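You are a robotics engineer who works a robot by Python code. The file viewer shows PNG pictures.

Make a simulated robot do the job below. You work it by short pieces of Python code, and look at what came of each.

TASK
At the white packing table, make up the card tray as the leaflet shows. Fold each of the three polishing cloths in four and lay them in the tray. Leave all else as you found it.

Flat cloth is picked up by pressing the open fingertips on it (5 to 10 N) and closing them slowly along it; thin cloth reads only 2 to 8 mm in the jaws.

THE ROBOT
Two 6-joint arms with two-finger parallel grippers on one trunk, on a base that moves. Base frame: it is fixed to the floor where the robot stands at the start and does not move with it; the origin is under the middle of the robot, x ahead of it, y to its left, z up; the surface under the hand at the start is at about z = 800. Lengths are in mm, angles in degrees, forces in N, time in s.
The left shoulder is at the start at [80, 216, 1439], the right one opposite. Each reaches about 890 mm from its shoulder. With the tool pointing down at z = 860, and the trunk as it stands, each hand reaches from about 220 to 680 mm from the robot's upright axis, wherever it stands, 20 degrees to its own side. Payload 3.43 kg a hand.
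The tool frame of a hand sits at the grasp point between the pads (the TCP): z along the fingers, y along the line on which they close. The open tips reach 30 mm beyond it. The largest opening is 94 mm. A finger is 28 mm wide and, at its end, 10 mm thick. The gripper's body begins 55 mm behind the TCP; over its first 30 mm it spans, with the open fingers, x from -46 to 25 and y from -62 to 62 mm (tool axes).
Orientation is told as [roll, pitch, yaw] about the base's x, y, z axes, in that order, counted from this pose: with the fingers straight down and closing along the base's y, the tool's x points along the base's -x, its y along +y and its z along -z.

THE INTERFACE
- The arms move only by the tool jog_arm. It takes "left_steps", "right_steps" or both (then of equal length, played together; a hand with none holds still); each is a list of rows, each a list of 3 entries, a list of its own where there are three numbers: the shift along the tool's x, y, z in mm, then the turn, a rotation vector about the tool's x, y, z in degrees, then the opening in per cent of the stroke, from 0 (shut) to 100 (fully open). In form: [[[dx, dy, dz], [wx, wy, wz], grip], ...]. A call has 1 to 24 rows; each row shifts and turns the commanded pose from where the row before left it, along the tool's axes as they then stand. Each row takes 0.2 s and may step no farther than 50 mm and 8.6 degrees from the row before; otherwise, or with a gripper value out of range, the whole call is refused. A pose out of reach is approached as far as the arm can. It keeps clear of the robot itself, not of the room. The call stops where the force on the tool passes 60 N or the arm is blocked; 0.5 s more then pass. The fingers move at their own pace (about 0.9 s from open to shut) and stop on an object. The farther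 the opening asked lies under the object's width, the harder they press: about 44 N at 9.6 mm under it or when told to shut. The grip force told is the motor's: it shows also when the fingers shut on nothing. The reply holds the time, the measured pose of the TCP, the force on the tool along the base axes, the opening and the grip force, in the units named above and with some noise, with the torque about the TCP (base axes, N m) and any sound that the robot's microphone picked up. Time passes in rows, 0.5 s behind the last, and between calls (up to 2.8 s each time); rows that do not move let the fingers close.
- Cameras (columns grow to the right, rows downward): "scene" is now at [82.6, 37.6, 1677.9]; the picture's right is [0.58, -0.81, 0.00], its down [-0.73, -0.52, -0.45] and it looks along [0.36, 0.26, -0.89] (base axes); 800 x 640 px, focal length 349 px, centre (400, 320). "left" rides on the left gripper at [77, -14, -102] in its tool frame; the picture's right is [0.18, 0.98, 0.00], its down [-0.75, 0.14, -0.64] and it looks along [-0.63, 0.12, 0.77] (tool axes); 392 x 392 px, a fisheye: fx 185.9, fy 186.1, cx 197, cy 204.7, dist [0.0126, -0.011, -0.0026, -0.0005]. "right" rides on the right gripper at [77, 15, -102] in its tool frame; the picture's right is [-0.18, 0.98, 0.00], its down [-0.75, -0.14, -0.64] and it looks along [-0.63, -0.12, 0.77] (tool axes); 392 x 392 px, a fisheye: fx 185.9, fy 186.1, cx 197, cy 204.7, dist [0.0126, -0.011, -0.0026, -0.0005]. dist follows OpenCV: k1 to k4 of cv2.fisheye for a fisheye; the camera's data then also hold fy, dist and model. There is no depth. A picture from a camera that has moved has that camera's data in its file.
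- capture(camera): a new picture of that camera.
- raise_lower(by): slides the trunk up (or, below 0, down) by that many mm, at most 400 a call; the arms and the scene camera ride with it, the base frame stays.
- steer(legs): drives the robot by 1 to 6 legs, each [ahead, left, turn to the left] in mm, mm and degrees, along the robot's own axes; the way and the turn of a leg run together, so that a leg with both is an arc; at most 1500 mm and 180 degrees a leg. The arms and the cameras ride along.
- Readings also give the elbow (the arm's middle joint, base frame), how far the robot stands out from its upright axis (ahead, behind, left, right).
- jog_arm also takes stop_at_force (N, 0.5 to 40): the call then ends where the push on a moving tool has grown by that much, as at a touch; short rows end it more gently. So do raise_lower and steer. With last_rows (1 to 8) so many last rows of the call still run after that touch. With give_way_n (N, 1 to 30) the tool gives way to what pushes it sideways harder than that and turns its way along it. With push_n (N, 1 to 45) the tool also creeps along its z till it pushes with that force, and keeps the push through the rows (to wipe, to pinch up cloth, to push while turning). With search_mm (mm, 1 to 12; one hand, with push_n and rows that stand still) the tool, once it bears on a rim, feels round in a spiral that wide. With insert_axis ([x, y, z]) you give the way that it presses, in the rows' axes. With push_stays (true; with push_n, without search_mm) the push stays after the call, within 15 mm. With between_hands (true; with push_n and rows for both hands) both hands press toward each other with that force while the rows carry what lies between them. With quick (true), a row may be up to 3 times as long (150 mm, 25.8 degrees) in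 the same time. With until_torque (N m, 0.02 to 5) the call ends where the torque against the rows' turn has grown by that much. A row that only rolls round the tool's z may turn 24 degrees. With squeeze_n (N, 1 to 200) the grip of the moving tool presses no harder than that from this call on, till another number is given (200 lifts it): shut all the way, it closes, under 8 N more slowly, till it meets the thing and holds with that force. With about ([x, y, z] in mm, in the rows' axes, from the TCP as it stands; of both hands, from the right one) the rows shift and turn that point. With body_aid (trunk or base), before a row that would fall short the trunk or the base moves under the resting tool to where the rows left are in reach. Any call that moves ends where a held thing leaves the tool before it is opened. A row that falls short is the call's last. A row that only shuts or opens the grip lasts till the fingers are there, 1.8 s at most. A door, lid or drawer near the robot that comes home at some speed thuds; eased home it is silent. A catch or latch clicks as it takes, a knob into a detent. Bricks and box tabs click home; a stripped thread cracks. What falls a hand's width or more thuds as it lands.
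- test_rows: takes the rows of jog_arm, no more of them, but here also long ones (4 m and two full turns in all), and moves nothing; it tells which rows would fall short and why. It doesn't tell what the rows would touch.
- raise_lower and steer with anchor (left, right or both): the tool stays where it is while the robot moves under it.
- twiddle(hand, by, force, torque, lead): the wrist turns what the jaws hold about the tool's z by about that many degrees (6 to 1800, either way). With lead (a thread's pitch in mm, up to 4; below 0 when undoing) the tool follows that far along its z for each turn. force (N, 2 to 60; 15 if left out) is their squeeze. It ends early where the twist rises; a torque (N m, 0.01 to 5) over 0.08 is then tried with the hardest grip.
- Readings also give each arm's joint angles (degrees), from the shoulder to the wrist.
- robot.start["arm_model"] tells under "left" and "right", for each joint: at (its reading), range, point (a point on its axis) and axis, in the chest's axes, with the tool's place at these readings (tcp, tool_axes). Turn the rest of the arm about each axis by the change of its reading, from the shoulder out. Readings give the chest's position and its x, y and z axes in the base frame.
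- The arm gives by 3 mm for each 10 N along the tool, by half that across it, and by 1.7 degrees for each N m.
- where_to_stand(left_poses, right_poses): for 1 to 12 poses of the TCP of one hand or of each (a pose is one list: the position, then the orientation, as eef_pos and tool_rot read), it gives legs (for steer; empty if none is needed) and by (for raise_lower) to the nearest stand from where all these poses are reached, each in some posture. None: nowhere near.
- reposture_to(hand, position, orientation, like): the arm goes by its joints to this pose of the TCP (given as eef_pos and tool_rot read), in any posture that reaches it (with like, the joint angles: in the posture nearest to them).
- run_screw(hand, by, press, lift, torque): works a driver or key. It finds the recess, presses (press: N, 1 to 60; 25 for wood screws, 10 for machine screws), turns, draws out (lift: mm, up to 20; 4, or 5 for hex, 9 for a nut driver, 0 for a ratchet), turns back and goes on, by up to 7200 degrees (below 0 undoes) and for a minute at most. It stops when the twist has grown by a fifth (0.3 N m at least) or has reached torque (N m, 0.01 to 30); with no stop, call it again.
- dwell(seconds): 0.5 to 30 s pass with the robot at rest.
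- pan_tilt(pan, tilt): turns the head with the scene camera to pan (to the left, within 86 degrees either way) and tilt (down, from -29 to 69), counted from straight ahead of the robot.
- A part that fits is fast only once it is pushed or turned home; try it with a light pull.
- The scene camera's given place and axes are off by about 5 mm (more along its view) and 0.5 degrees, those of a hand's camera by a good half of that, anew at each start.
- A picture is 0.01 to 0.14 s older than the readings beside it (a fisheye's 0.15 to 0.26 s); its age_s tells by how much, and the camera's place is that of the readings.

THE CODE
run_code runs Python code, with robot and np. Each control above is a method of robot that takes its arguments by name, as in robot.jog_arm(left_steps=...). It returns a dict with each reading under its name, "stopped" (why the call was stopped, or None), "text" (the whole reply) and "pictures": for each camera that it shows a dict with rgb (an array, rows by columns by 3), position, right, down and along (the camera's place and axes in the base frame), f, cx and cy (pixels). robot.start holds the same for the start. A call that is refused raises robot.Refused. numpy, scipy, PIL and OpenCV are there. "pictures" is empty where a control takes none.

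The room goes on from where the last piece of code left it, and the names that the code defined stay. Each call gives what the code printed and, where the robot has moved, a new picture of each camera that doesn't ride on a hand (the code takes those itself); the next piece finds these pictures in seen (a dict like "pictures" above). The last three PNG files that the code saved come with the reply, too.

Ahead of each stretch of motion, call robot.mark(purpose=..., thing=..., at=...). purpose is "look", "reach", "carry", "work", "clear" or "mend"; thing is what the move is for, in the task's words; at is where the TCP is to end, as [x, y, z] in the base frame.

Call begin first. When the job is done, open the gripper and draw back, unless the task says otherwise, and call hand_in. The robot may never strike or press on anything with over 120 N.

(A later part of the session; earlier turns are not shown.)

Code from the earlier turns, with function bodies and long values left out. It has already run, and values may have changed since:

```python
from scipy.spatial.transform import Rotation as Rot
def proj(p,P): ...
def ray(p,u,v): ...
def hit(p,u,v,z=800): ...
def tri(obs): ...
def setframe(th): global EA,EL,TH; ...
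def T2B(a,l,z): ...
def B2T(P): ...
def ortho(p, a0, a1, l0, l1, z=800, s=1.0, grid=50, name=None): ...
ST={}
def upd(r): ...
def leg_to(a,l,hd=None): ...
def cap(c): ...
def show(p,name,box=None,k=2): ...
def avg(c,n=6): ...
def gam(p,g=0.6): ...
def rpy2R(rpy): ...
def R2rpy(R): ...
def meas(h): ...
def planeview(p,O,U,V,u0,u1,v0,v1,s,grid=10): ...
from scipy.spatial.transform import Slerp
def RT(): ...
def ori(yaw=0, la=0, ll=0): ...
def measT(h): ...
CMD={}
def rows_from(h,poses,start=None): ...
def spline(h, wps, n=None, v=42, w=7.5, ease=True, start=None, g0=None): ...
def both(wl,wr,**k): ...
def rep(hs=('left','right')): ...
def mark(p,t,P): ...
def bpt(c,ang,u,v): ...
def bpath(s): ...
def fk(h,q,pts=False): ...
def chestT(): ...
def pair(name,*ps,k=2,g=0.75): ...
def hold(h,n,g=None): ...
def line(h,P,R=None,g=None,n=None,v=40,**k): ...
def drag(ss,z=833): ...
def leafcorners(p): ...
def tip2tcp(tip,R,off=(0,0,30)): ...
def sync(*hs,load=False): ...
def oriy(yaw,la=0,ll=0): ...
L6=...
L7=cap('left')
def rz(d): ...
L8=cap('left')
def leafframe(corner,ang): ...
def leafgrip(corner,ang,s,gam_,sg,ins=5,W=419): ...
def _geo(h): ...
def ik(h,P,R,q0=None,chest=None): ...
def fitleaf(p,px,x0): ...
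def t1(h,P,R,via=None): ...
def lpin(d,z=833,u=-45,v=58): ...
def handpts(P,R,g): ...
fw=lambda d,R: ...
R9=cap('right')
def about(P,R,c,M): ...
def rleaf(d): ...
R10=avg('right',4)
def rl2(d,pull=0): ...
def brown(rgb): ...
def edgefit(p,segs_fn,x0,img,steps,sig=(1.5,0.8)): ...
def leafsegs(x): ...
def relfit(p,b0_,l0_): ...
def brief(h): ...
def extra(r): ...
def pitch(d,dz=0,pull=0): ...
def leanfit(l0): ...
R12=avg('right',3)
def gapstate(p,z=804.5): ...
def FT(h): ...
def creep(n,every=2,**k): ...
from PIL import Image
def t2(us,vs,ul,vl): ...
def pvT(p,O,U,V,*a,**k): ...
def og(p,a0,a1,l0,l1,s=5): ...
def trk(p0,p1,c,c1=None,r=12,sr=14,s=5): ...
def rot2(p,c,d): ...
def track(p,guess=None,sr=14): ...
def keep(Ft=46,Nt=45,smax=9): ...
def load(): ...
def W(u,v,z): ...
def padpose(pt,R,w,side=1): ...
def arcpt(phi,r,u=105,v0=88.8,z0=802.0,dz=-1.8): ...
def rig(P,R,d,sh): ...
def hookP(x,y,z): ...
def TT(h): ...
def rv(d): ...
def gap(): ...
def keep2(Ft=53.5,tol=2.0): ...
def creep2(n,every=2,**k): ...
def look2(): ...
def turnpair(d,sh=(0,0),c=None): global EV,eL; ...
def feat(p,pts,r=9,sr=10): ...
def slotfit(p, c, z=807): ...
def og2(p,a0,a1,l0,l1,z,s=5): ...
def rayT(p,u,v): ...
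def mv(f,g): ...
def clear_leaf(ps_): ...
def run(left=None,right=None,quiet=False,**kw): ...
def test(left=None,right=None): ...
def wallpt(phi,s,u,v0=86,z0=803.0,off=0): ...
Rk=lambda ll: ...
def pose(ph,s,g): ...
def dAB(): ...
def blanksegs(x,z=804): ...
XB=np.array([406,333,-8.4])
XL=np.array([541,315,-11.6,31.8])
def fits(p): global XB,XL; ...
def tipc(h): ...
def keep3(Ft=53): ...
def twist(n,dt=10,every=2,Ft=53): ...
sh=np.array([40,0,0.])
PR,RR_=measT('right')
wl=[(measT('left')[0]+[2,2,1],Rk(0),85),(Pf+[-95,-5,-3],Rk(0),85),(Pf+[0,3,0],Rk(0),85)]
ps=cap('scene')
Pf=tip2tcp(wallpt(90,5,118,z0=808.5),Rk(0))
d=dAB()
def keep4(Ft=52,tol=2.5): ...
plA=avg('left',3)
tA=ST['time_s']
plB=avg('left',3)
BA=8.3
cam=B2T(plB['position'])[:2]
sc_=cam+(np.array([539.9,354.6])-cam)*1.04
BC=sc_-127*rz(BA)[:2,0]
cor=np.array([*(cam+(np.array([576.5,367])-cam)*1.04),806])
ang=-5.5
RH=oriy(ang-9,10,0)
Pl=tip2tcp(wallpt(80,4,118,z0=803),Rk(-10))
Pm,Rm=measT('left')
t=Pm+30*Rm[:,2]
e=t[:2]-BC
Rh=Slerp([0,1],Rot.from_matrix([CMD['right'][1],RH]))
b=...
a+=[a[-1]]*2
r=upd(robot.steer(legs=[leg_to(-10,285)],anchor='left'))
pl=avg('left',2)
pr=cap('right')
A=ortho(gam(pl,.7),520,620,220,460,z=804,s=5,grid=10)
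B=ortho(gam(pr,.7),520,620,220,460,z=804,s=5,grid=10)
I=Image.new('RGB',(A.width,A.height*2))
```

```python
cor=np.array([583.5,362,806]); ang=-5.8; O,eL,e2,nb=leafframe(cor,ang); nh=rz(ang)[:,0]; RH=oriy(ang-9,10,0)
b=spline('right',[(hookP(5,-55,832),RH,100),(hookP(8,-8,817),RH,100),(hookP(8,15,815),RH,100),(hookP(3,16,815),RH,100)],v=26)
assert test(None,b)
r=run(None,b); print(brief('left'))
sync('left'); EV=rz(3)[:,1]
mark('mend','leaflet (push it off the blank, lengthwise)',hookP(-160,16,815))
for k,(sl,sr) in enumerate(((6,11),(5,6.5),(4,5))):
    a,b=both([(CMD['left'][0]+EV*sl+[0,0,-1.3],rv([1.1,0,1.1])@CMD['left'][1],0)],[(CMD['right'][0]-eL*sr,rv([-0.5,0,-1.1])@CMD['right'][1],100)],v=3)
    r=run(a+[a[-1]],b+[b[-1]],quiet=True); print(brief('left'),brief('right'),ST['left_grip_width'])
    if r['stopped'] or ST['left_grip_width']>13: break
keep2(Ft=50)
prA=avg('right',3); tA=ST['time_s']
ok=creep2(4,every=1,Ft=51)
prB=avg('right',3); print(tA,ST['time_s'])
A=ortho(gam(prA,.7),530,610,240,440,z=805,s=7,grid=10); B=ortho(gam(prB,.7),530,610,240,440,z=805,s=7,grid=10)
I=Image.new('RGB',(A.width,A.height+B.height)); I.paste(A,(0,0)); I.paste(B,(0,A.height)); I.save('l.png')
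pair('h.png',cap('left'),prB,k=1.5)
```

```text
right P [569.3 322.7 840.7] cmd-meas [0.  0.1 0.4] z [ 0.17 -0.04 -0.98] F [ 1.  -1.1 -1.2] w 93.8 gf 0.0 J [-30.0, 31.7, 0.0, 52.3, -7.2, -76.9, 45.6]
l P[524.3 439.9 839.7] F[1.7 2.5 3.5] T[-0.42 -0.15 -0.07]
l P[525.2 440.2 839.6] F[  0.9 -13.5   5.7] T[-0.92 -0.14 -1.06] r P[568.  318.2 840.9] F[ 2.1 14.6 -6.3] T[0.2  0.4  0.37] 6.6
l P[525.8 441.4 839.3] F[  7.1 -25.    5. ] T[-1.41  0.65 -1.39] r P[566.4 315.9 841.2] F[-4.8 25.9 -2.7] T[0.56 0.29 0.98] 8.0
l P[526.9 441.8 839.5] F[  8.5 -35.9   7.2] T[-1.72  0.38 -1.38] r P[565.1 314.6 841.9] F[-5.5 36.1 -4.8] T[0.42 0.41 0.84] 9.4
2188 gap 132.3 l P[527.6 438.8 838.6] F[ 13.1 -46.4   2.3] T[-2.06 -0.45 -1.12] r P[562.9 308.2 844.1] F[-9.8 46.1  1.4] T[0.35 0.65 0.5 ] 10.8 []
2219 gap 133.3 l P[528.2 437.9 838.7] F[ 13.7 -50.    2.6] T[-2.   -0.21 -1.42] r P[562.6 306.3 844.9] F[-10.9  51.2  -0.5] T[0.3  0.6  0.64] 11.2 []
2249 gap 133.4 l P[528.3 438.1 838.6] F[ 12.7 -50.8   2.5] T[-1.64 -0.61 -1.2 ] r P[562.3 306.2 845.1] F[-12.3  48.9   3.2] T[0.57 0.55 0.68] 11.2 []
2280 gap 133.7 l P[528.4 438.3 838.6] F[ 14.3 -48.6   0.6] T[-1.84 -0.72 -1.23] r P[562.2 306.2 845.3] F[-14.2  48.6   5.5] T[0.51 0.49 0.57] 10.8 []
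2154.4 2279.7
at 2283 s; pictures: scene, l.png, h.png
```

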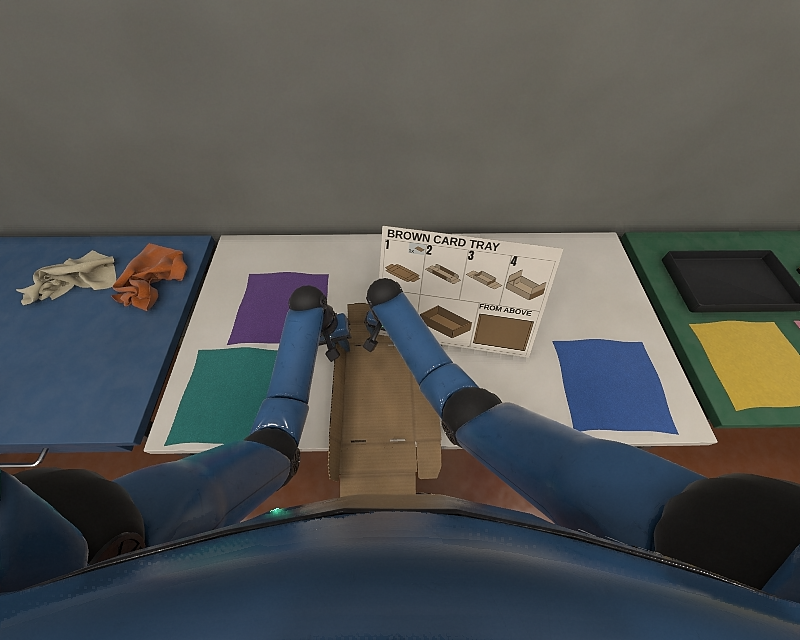

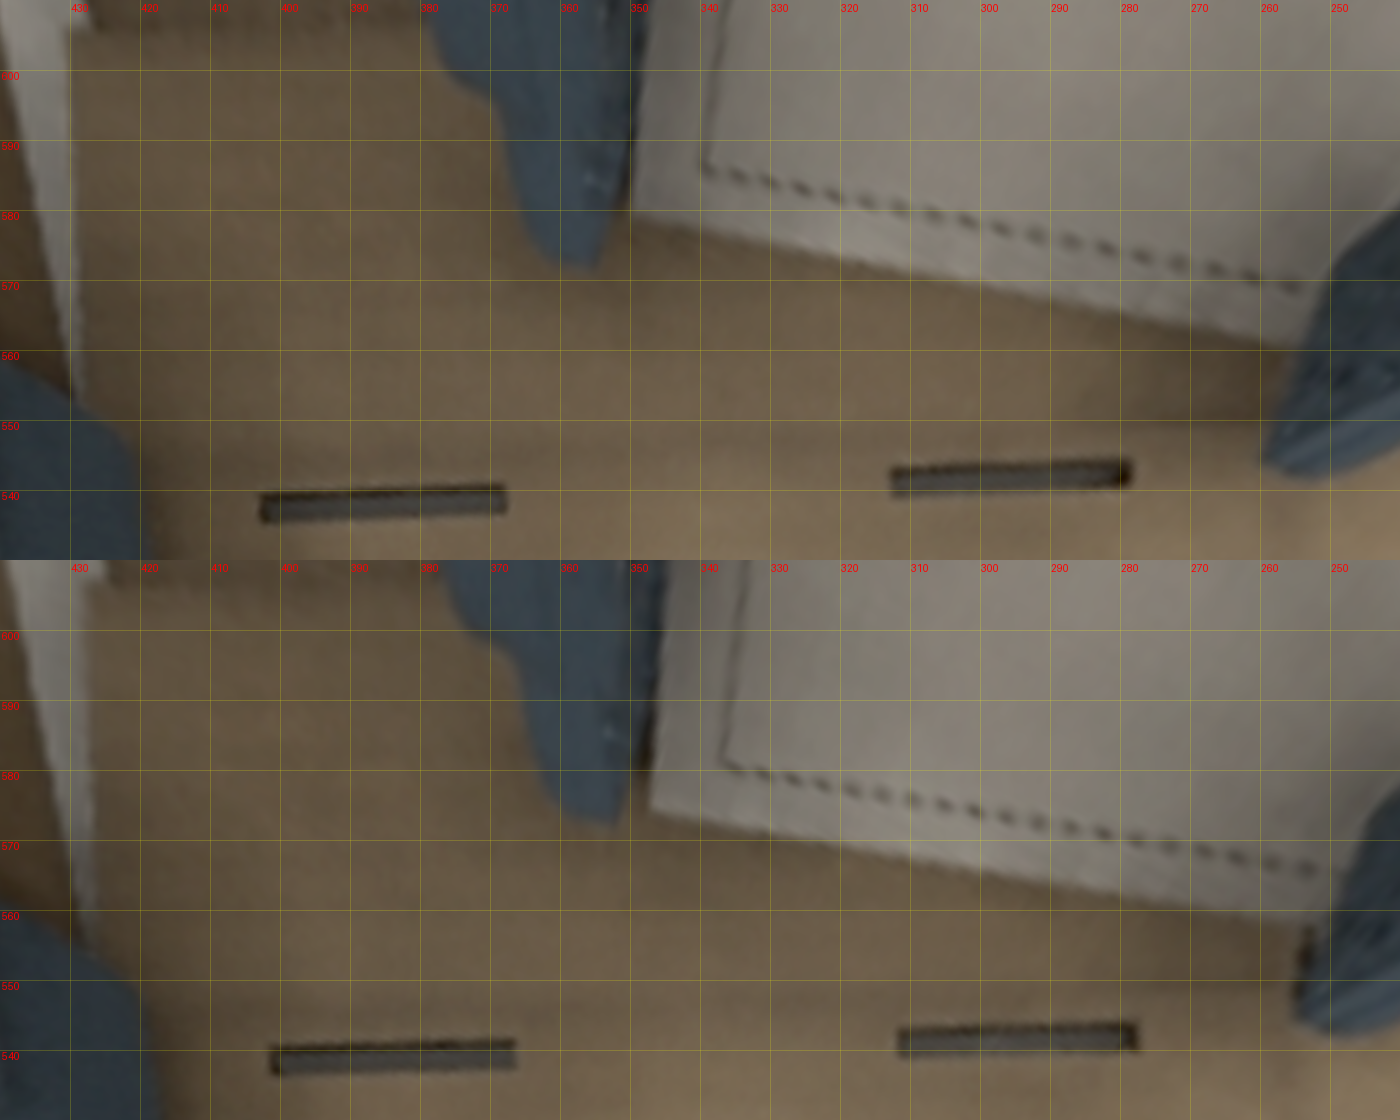

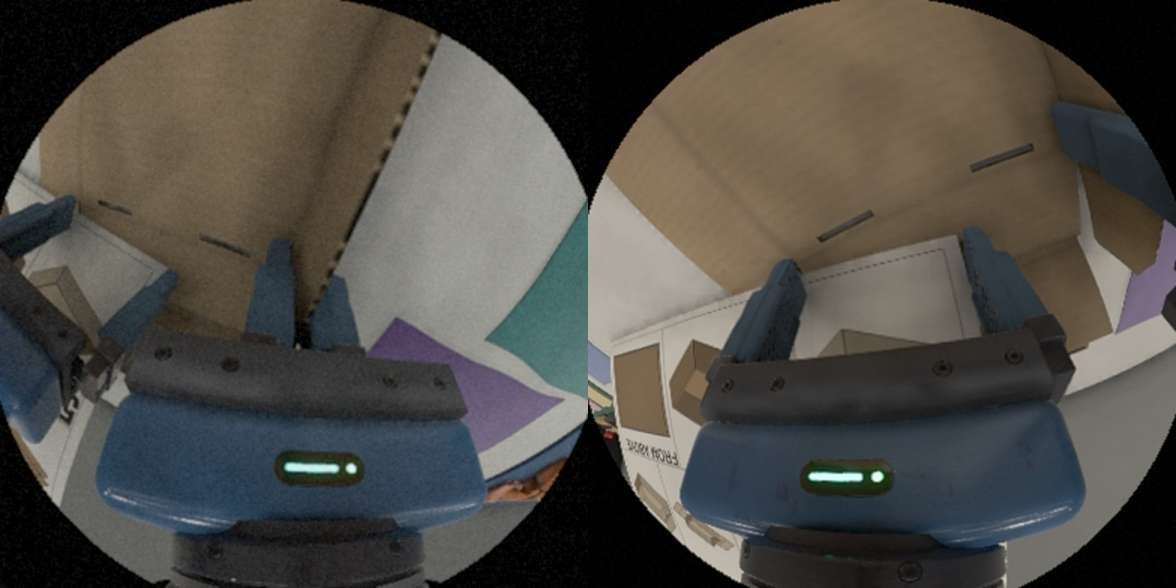

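```python
mark('mend','leaflet (ease the push and unhook)',measT('right')[0]+[-110,-110,70])
PL,RL_=measT('left'); PR,RR_=measT('right')
a,b=both([(PL+[0,-2,0],oriy(2,0,-10),0)],[(PR+[0,4,0],RH,100)],v=4); run(a,b)
Pc=CMD['right'][0]
b=spline('right',[(Pc+[-4,3,1],RH,100),(Pc+[-40,0,14],RH,100),(np.array([440,200,915]),oriy(-5,0,25),70)],v=30)
run(None,b)
pl=avg('left',3); ps=avg('scene',2)
ortho(gam(pl,.7),400,620,220,470,z=804,s=4,grid=10,name='l.png')
ortho(ps,150,760,-200,560,z=803,s=1.3,name='o.png')
print(tipc('left'),brief('left'))
def bframe(ba,th):
    eu=rz(ba)[:,0]; ev=rz(ba)[:,1]; t=np.radians(th); Z=np.array([0,0,1.])
    return -np.cos(t)*eu+np.sin(t)*Z, ev, np.sin(t)*eu+np.cos(t)*Z
def sidegrip(h,H,ba,th,s,vt,gm,beta=0):
    es,ev,en=bframe(ba,th); g=np.radians(gm); sg=1 if h=='right' else -1
    z=sg*np.cos(g)*ev-np.sin(g)*es; x=np.cos(g)*es+sg*np.sin(g)*ev; R=np.stack([x,np.cross(z,x),z],1)
    P=np.asarray(H,float)+es*s+ev*vt-30*z
    if beta: P,R=about(P,R,np.asarray(H,float)-86*ev,rv(-es*beta))
    return P,R
for th,z0 in ((22,830),(45,820),(70,808),(90,806)):
    for h,vt in(('right',-94),('left',68)):
        P,R=sidegrip(h,[546,340,z0],2,th,208,vt,15); q,v=ik(h,P,R); print(th,h,P.round(),q.round(),round(v,1))
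for be in (30,60,90,115):
    P,R=sidegrip('right',[546,340,806],2,90,208,-94,15,be); q,v=ik('right',P,R); print(be,P.round(),R[:,2].round(2),q.round(),round(v,1))
```

```text
left P [529.8 436.7 840.2] cmd-meas [-1.3 -0.4 -1.6] z [ 0.02 -0.17 -0.98] F [3.2 0.4 4.1] w 6.3 gf 43.7 J [-3.0, 15.8, 0.0, 77.1, 10.0, -91.2, 6.4]
right P [562.  310.5 846.1] cmd-meas [ 0.2 -0.3 -0.8] z [ 0.17 -0.05 -0.98] F [-3.1 -2.6  0. ] w 93.8 gf 0.1 J [-29.3, 28.9, 0.0, 58.0, -7.2, -79.8, 44.5]
right P [439.9 199.5 915.1] cmd-meas [ 0.1  0.5 -0.1] z [ 0.04  0.42 -0.91] F [ 0.  -1.6 -0.4] w 65.8 gf 0.0 J [-7.5, 2.3, 0.0, 105.2, 24.9, -100.9, 18.3]
[529.38454854 431.88148955 810.64834064] l P[528.9 437.  840.2] F[2.6 1.5 4.8] T[-0.28 -0.3  -0.02]
22 right [350. 210. 911.] [ 13. -14.   0.  91.  84. -90.   8.] 0.0
22 left [343. 430. 911.] [  31.  -14.    0.   91.   81. -103.    6.] 0.0
45 right [398. 212. 973.] [ 10.  -8.   0. 100.  80. -92.  45.] 0.0
45 left [390. 432. 973.] [  26.   -9.    0.  100.   80. -103.   43.] 0.0
70 right [ 477.  215. 1011.] [  7.   7.   0.  92.  77. -96.  77.] 0.0
70 left [ 469.  434. 1011.] [  20.    6.    0.   94.   78. -104.   76.] 0.0
90 right [ 550.  217. 1022.] [  5.  22.   0.  74.  76. -99.  94.] 0.0
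90 left [ 543.  437. 1022.] [  17.   21.    0.   76.   76. -105.   93.] 0.0
30 [ 532.  221. 1022.] [ 0.45  0.85 -0.26] [  3.   2.   0. 100.  69. -70. 110.] 0.0
60 [ 518.  234. 1022.] [ 0.82  0.51 -0.26] [-13. -11.   0. 114.  35. -34. 144.] 0.0
90 [ 512.  253. 1022.] [ 0.97  0.03 -0.26] [ -36.   -8.    0.  112.  -51.  -44. -128.] 0.0
115 [ 515.  269. 1022.] [ 0.89 -0.38 -0.26] [ -47.    4.    0.   98.  -70.  -74. -108.] 0.0
at 2290 s; pictures: scene, l.png, o.png
```

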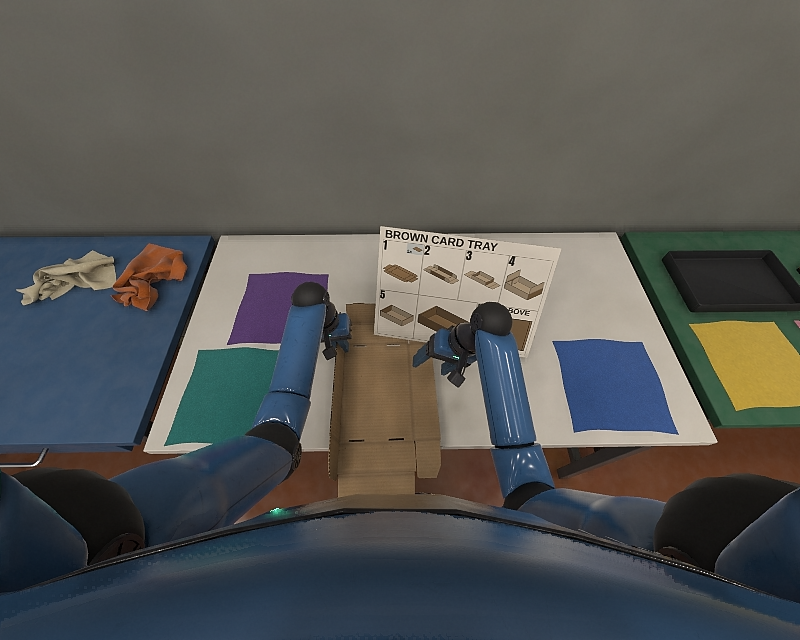

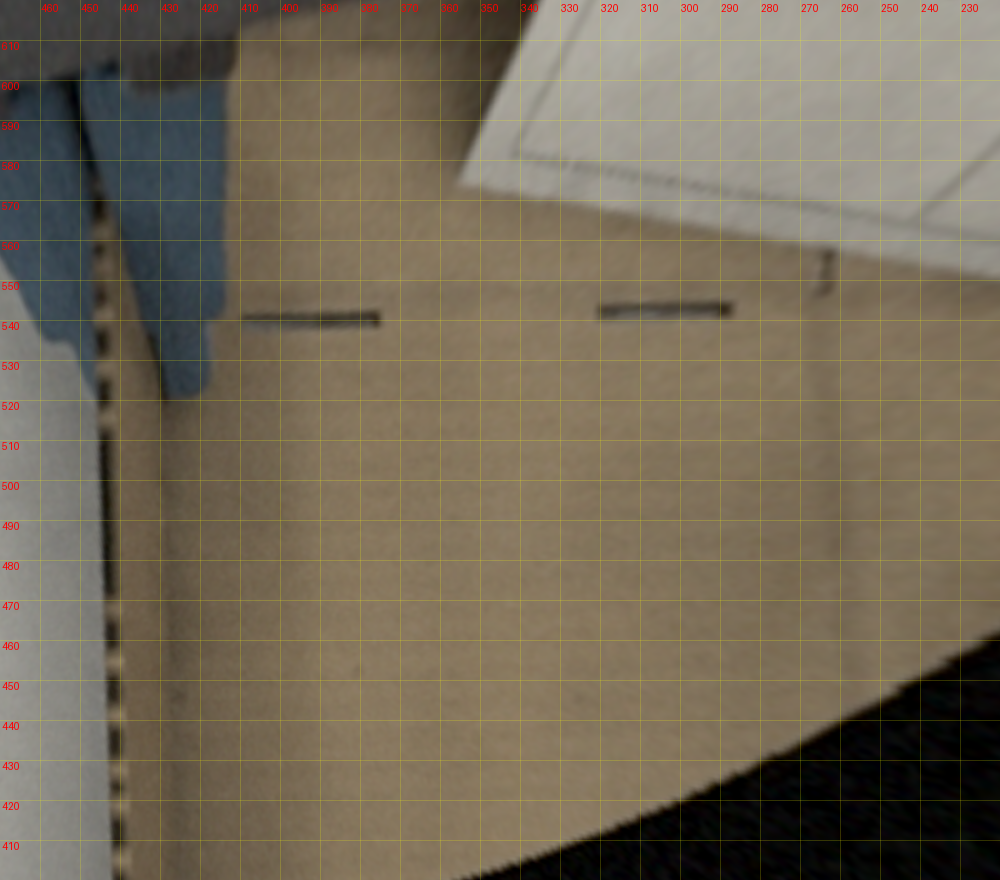

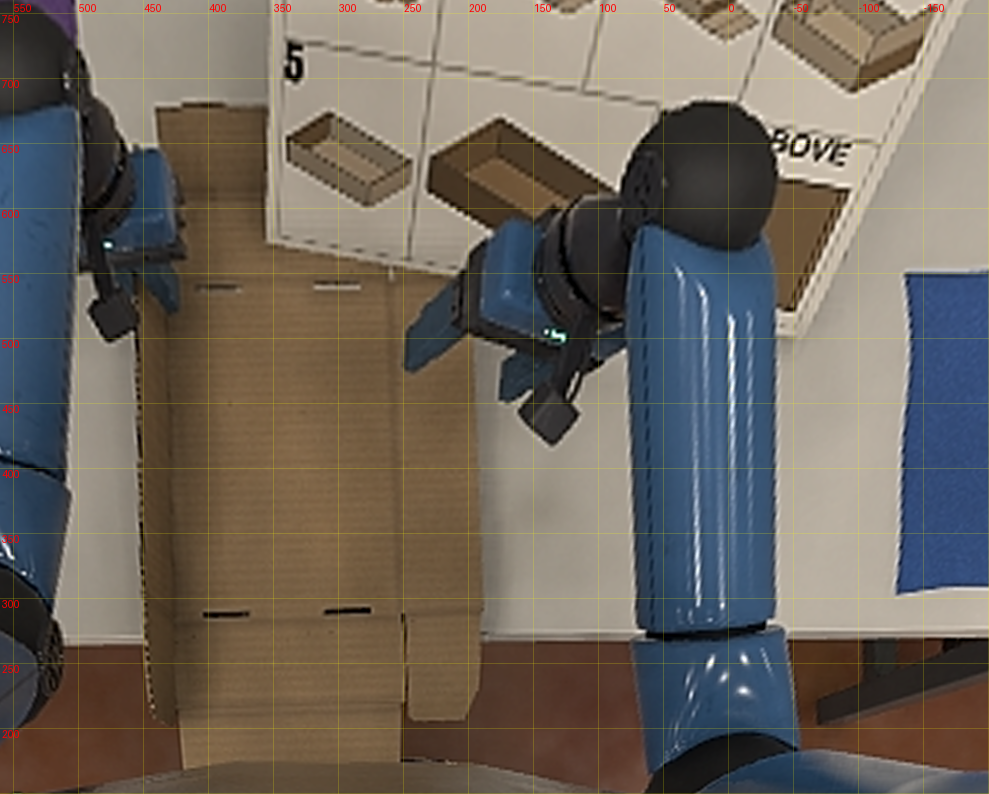

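```python
ps=avg('scene',4); pl=avg('left',4); pr=avg('right',4)
show(ps,'s.png',k=1.6)
pair('h.png',pl,pr,k=2.2)
show(ps,'s2.png',box=(230,150,630,520),k=3)
rep(['left','right'])
```

```text
left P [528.9 437.  840.2] cmd-meas [-0.4 -0.7 -1.6] z [ 0.02 -0.17 -0.99] F [2.6 1.5 4.8] w 6.3 gf 44.3 J [-3.0, 15.7, 0.0, 77.3, 9.8, -91.4, 6.3]
right P [439.9 199.5 915.1] cmd-meas [ 0.1  0.5 -0.1] z [ 0.04  0.42 -0.91] F [ 0.  -1.6 -0.4] w 65.8 gf 0.0 J [-7.5, 2.3, 0.0, 105.2, 24.9, -100.9, 18.3]
at 2298 s; pictures: s.png, h.png, s2.png
```

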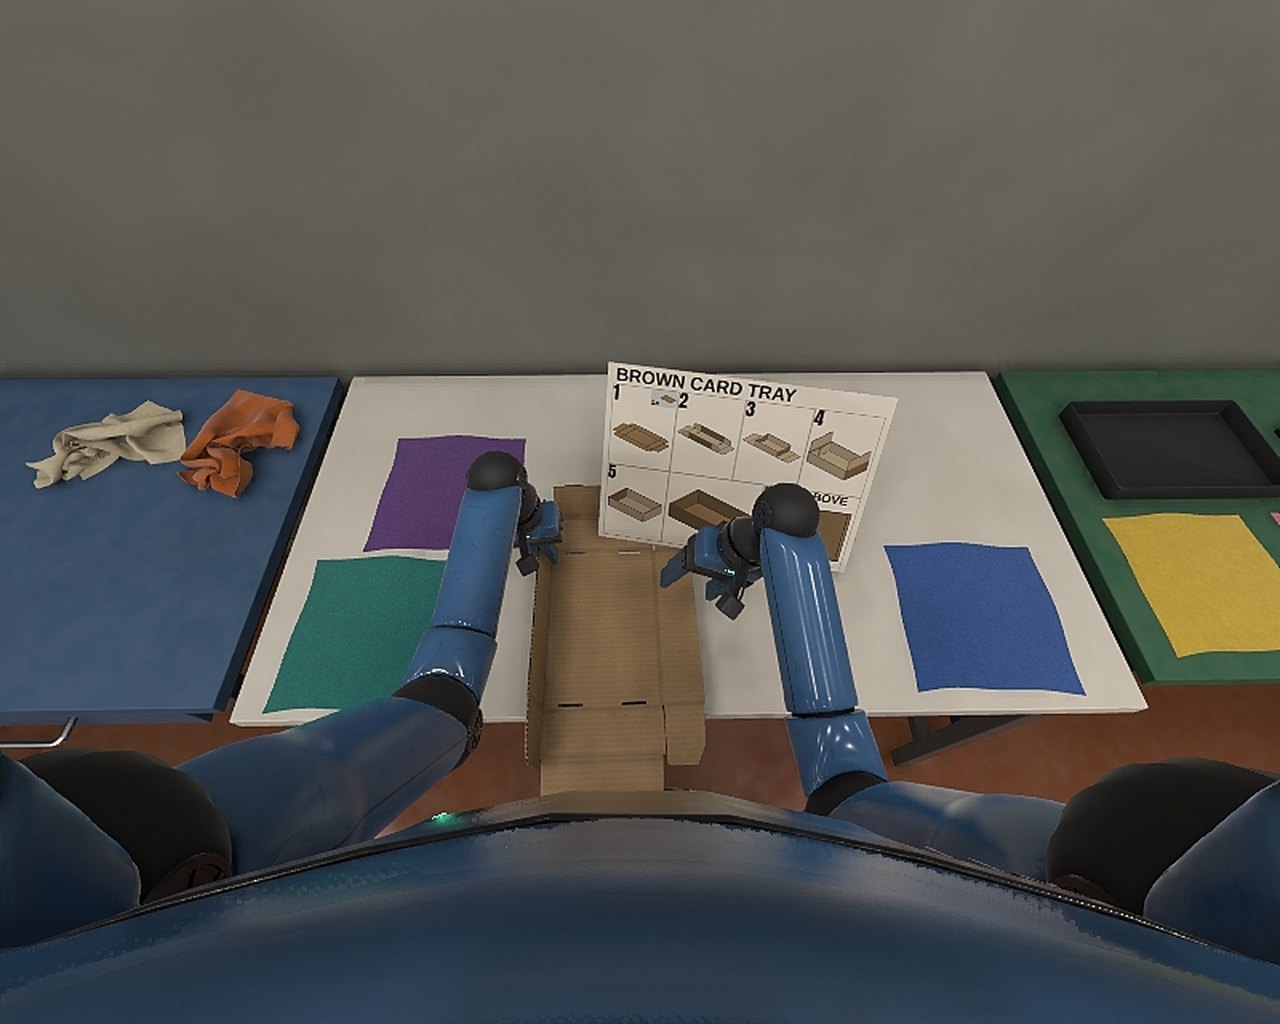

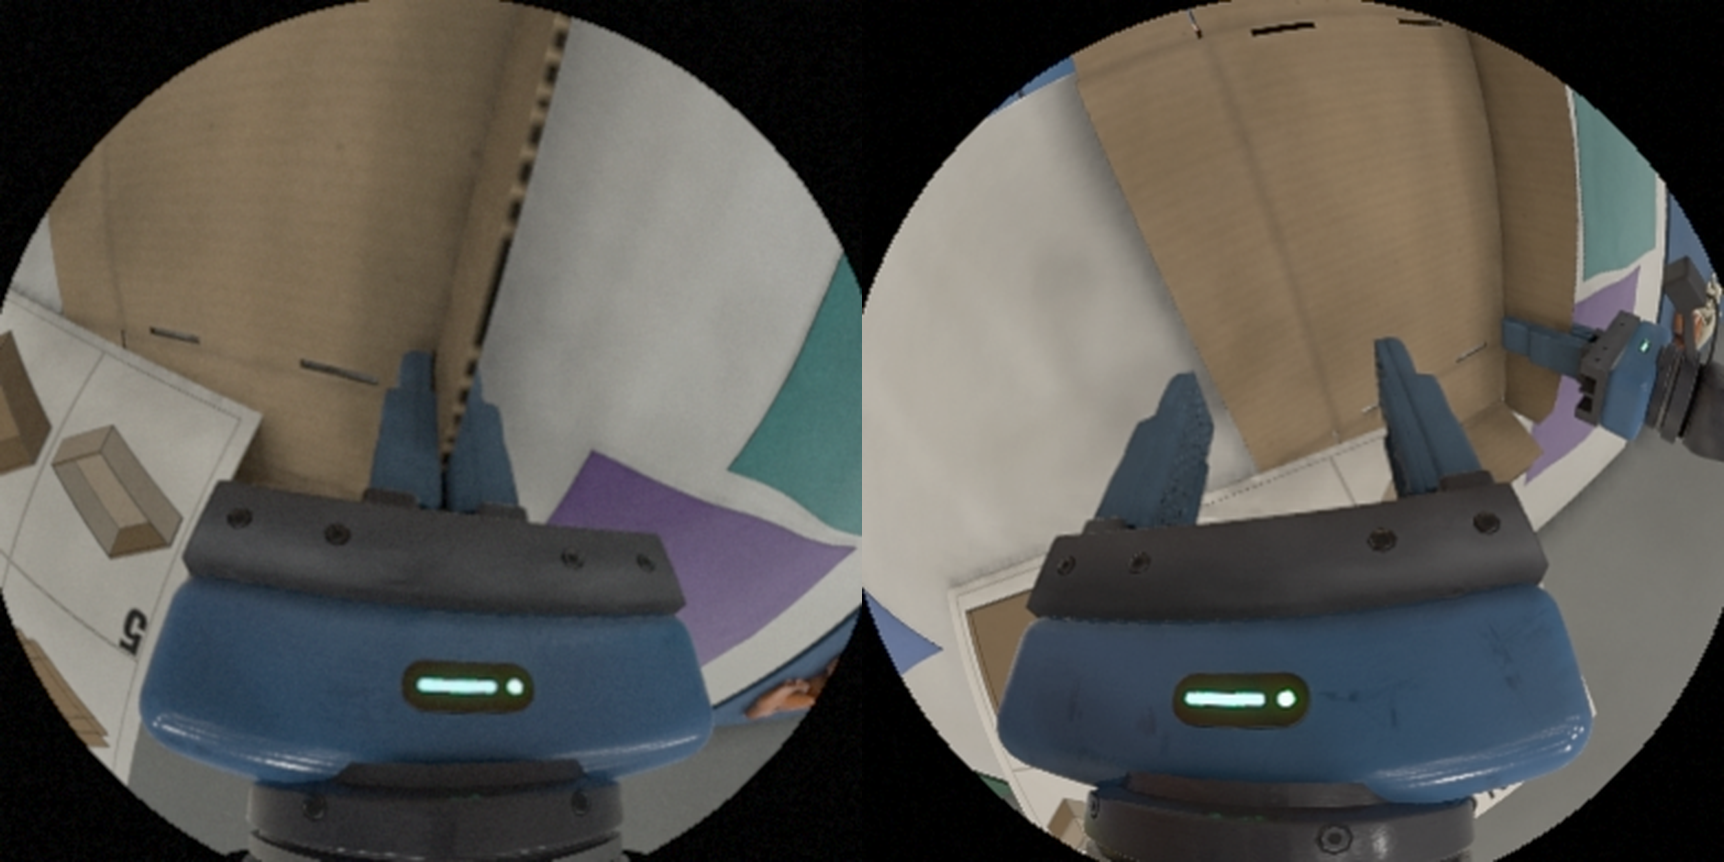

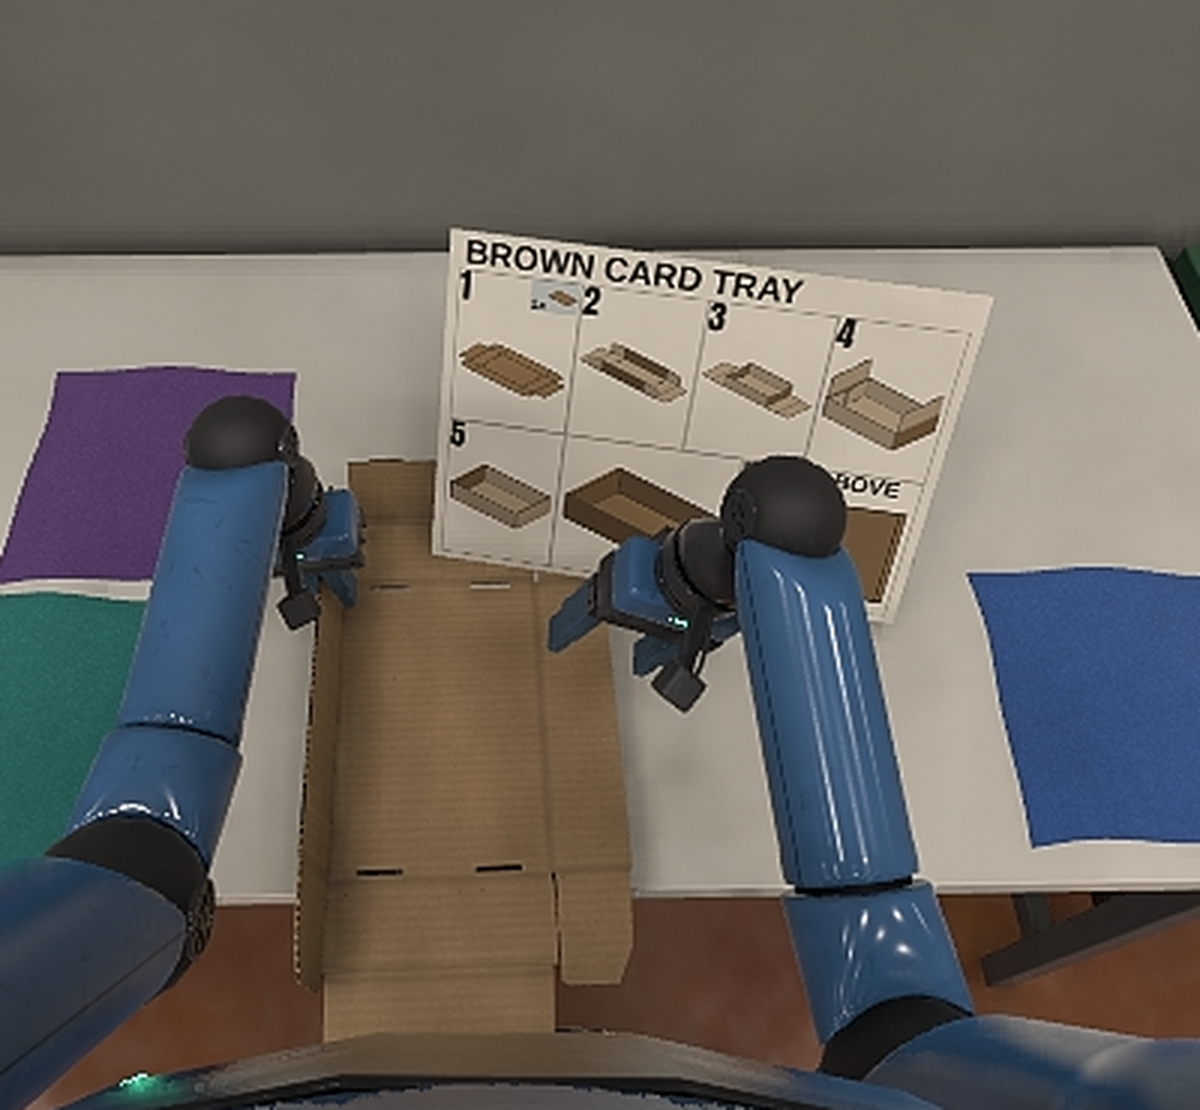

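```python
pics={k:v for k,v in globals().items() if isinstance(v,dict) and 'rgb' in v}
for k,v in pics.items():
    print(k,v['rgb'].shape,np.round(B2T(v['position']) if True else 0,0),np.round(RT().T@np.array(v['along']),2))
import os,glob
print(sorted(glob.glob('*.png'),key=os.path.getmtime), os.getcwd())
```

```text
p (392, 392, 3) [492. 396. 935.] [ 0.63 -0.13 -0.76]
sc (640, 800, 3) [  89.  -19. 1678.] [ 0.45 -0.01 -0.89]
rr (392, 392, 3) [ 389. -179. 1072.] [ 0.44 -0.47 -0.77]
sc1 (640, 800, 3) [  91.  272. 1684.] [ 0.53  0.   -0.85]
R1 (392, 392, 3) [ 409.  360. 1072.] [ 0.63 -0.12 -0.77]
L1 (392, 392, 3) [ 215.  650. 1016.] [ 0.63  0.12 -0.77]
pl (392, 392, 3) [450. 438. 943.] [ 0.64  0.01 -0.77]
pr (392, 392, 3) [ 360.  178. 1012.] [ 0.65  0.16 -0.74]
L2 (392, 392, 3) [516. 329. 949.] [ 0.63  0.14 -0.77]
R2 (392, 392, 3) [348. 255. 947.] [ 0.64 -0.09 -0.76]
sc2 (640, 800, 3) [  87.  272. 1684.] [ 0.53  0.   -0.85]
L3 (392, 392, 3) [440. 302. 935.] [ 0.59  0.27 -0.76]
R3 (392, 392, 3) [292. 194. 934.] [ 0.64  0.05 -0.77]
sc3 (640, 800, 3) [  89.  272. 1684.] [ 0.53  0.   -0.85]
L4 (392, 392, 3) [578. 265. 882.] [ 0.96  0.11 -0.27]
R4 (392, 392, 3) [236. 180. 934.] [ 0.65  0.05 -0.76]
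sc4 (640, 800, 3) [  88.  272. 1641.] [ 0.53  0.   -0.85]
L5 (392, 392, 3) [490. 236. 918.] [ 0.84  0.01 -0.55]
R5 (392, 392, 3) [246. 219. 933.] [ 0.66 -0.05 -0.75]
sc5 (640, 800, 3) [  90.  273. 1640.] [ 0.53  0.   -0.85]
L6 (392, 392, 3) [582. 469. 891.] [ 0.27 -0.92 -0.29]
sc6 (640, 800, 3) [  90.  272. 1640.] [ 0.53  0.   -0.85]
L7 (392, 392, 3) [586. 467. 866.] [ 0.29 -0.95 -0.14]
L8 (392, 392, 3) [612. 483. 868.] [ 0.4  -0.91 -0.15]
R8 (392, 392, 3) [541. 148. 903.] [-0.1   0.86 -0.5 ]
sc7 (640, 800, 3) [  87.  272. 1641.] [ 0.53  0.   -0.85]
sc8 (640, 800, 3) [  88.  271. 1641.] [ 0.53  0.   -0.85]
L9 (392, 392, 3) [326. 465. 936.] [ 0.13 -0.63 -0.77]
sc9 (640, 800, 3) [  89.  272. 1640.] [ 0.53  0.   -0.85]
R9 (392, 392, 3) [ 438. -173.  863.] [ 0.4   0.92 -0.01]
sc10 (640, 800, 3) [  90.  272. 1640.] [ 0.53  0.   -0.85]
R10 (392, 392, 3) [ 268. -104.  871.] [ 0.68  0.73 -0.01]
L10 (392, 392, 3) [327. 467. 937.] [ 0.12 -0.62 -0.77]
sc11 (640, 800, 3) [  88.  270. 1640.] [ 0.53  0.   -0.85]
sc12 (640, 800, 3) [  88.  272. 1641.] [ 0.53  0.   -0.85]
sc13 (640, 800, 3) [  86.  274. 1641.] [ 0.53  0.   -0.85]
L11 (392, 392, 3) [425. 306. 944.] [ 0.61 -0.2  -0.77]
R11 (392, 392, 3) [ 318. -138.  866.] [ 0.6  0.8 -0. ]
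L12 (392, 392, 3) [426. 303. 936.] [ 0.61 -0.21 -0.76]
R12 (392, 392, 3) [ 305. -133.  866.] [0.6  0.8  0.02]
L13 (392, 392, 3) [428. 301. 935.] [ 0.62 -0.2  -0.76]
L14 (392, 392, 3) [488. 441. 935.] [ 0.64 -0.11 -0.76]
sc14 (640, 800, 3) [  84.  270. 1707.] [ 0.53  0.   -0.85]
ps (640, 800, 3) [  92.  285. 1646.] [ 0.53 -0.   -0.85]
pl2 (392, 392, 3) [492. 438. 934.] [ 0.64 -0.12 -0.76]
ps2 (640, 800, 3) [  84.  270. 1707.] [ 0.53  0.   -0.85]
pl3 (392, 392, 3) [492. 438. 934.] [ 0.64 -0.12 -0.76]
pr3 (392, 392, 3) [ 284. -201.  874.] [0.59 0.81 0.  ]
plA (392, 392, 3) [442. 398. 950.] [ 0.62  0.16 -0.77]
pl0 (392, 392, 3) [454. 405. 940.] [ 0.63  0.05 -0.77]
prA (392, 392, 3) [479. 351. 930.] [ 0.68 -0.33 -0.65]
prB (392, 392, 3) [477. 346. 933.] [ 0.68 -0.32 -0.65]
plB (392, 392, 3) [444. 402. 948.] [ 0.61  0.24 -0.76]
['o3.png', 'leaf.png', 'o2.png', 'left.png', 'right.png', 'o1.png', 'r.png', 'l.png', 'o.png', 's.png', 'h.png', 's2.png'] /workdir/runs/start0
at 2298 s; pictures: none, as the robot has not moved
```

```python
pair('a.png',L6,L7,k=2.5,g=0.55)
pair('b.png',L8,R9,k=2.5,g=0.55)
pair('c.png',R10,R12,k=2.5,g=0.55)
```

```text
at 2298 s; pictures: a.png, b.png, c.png
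```

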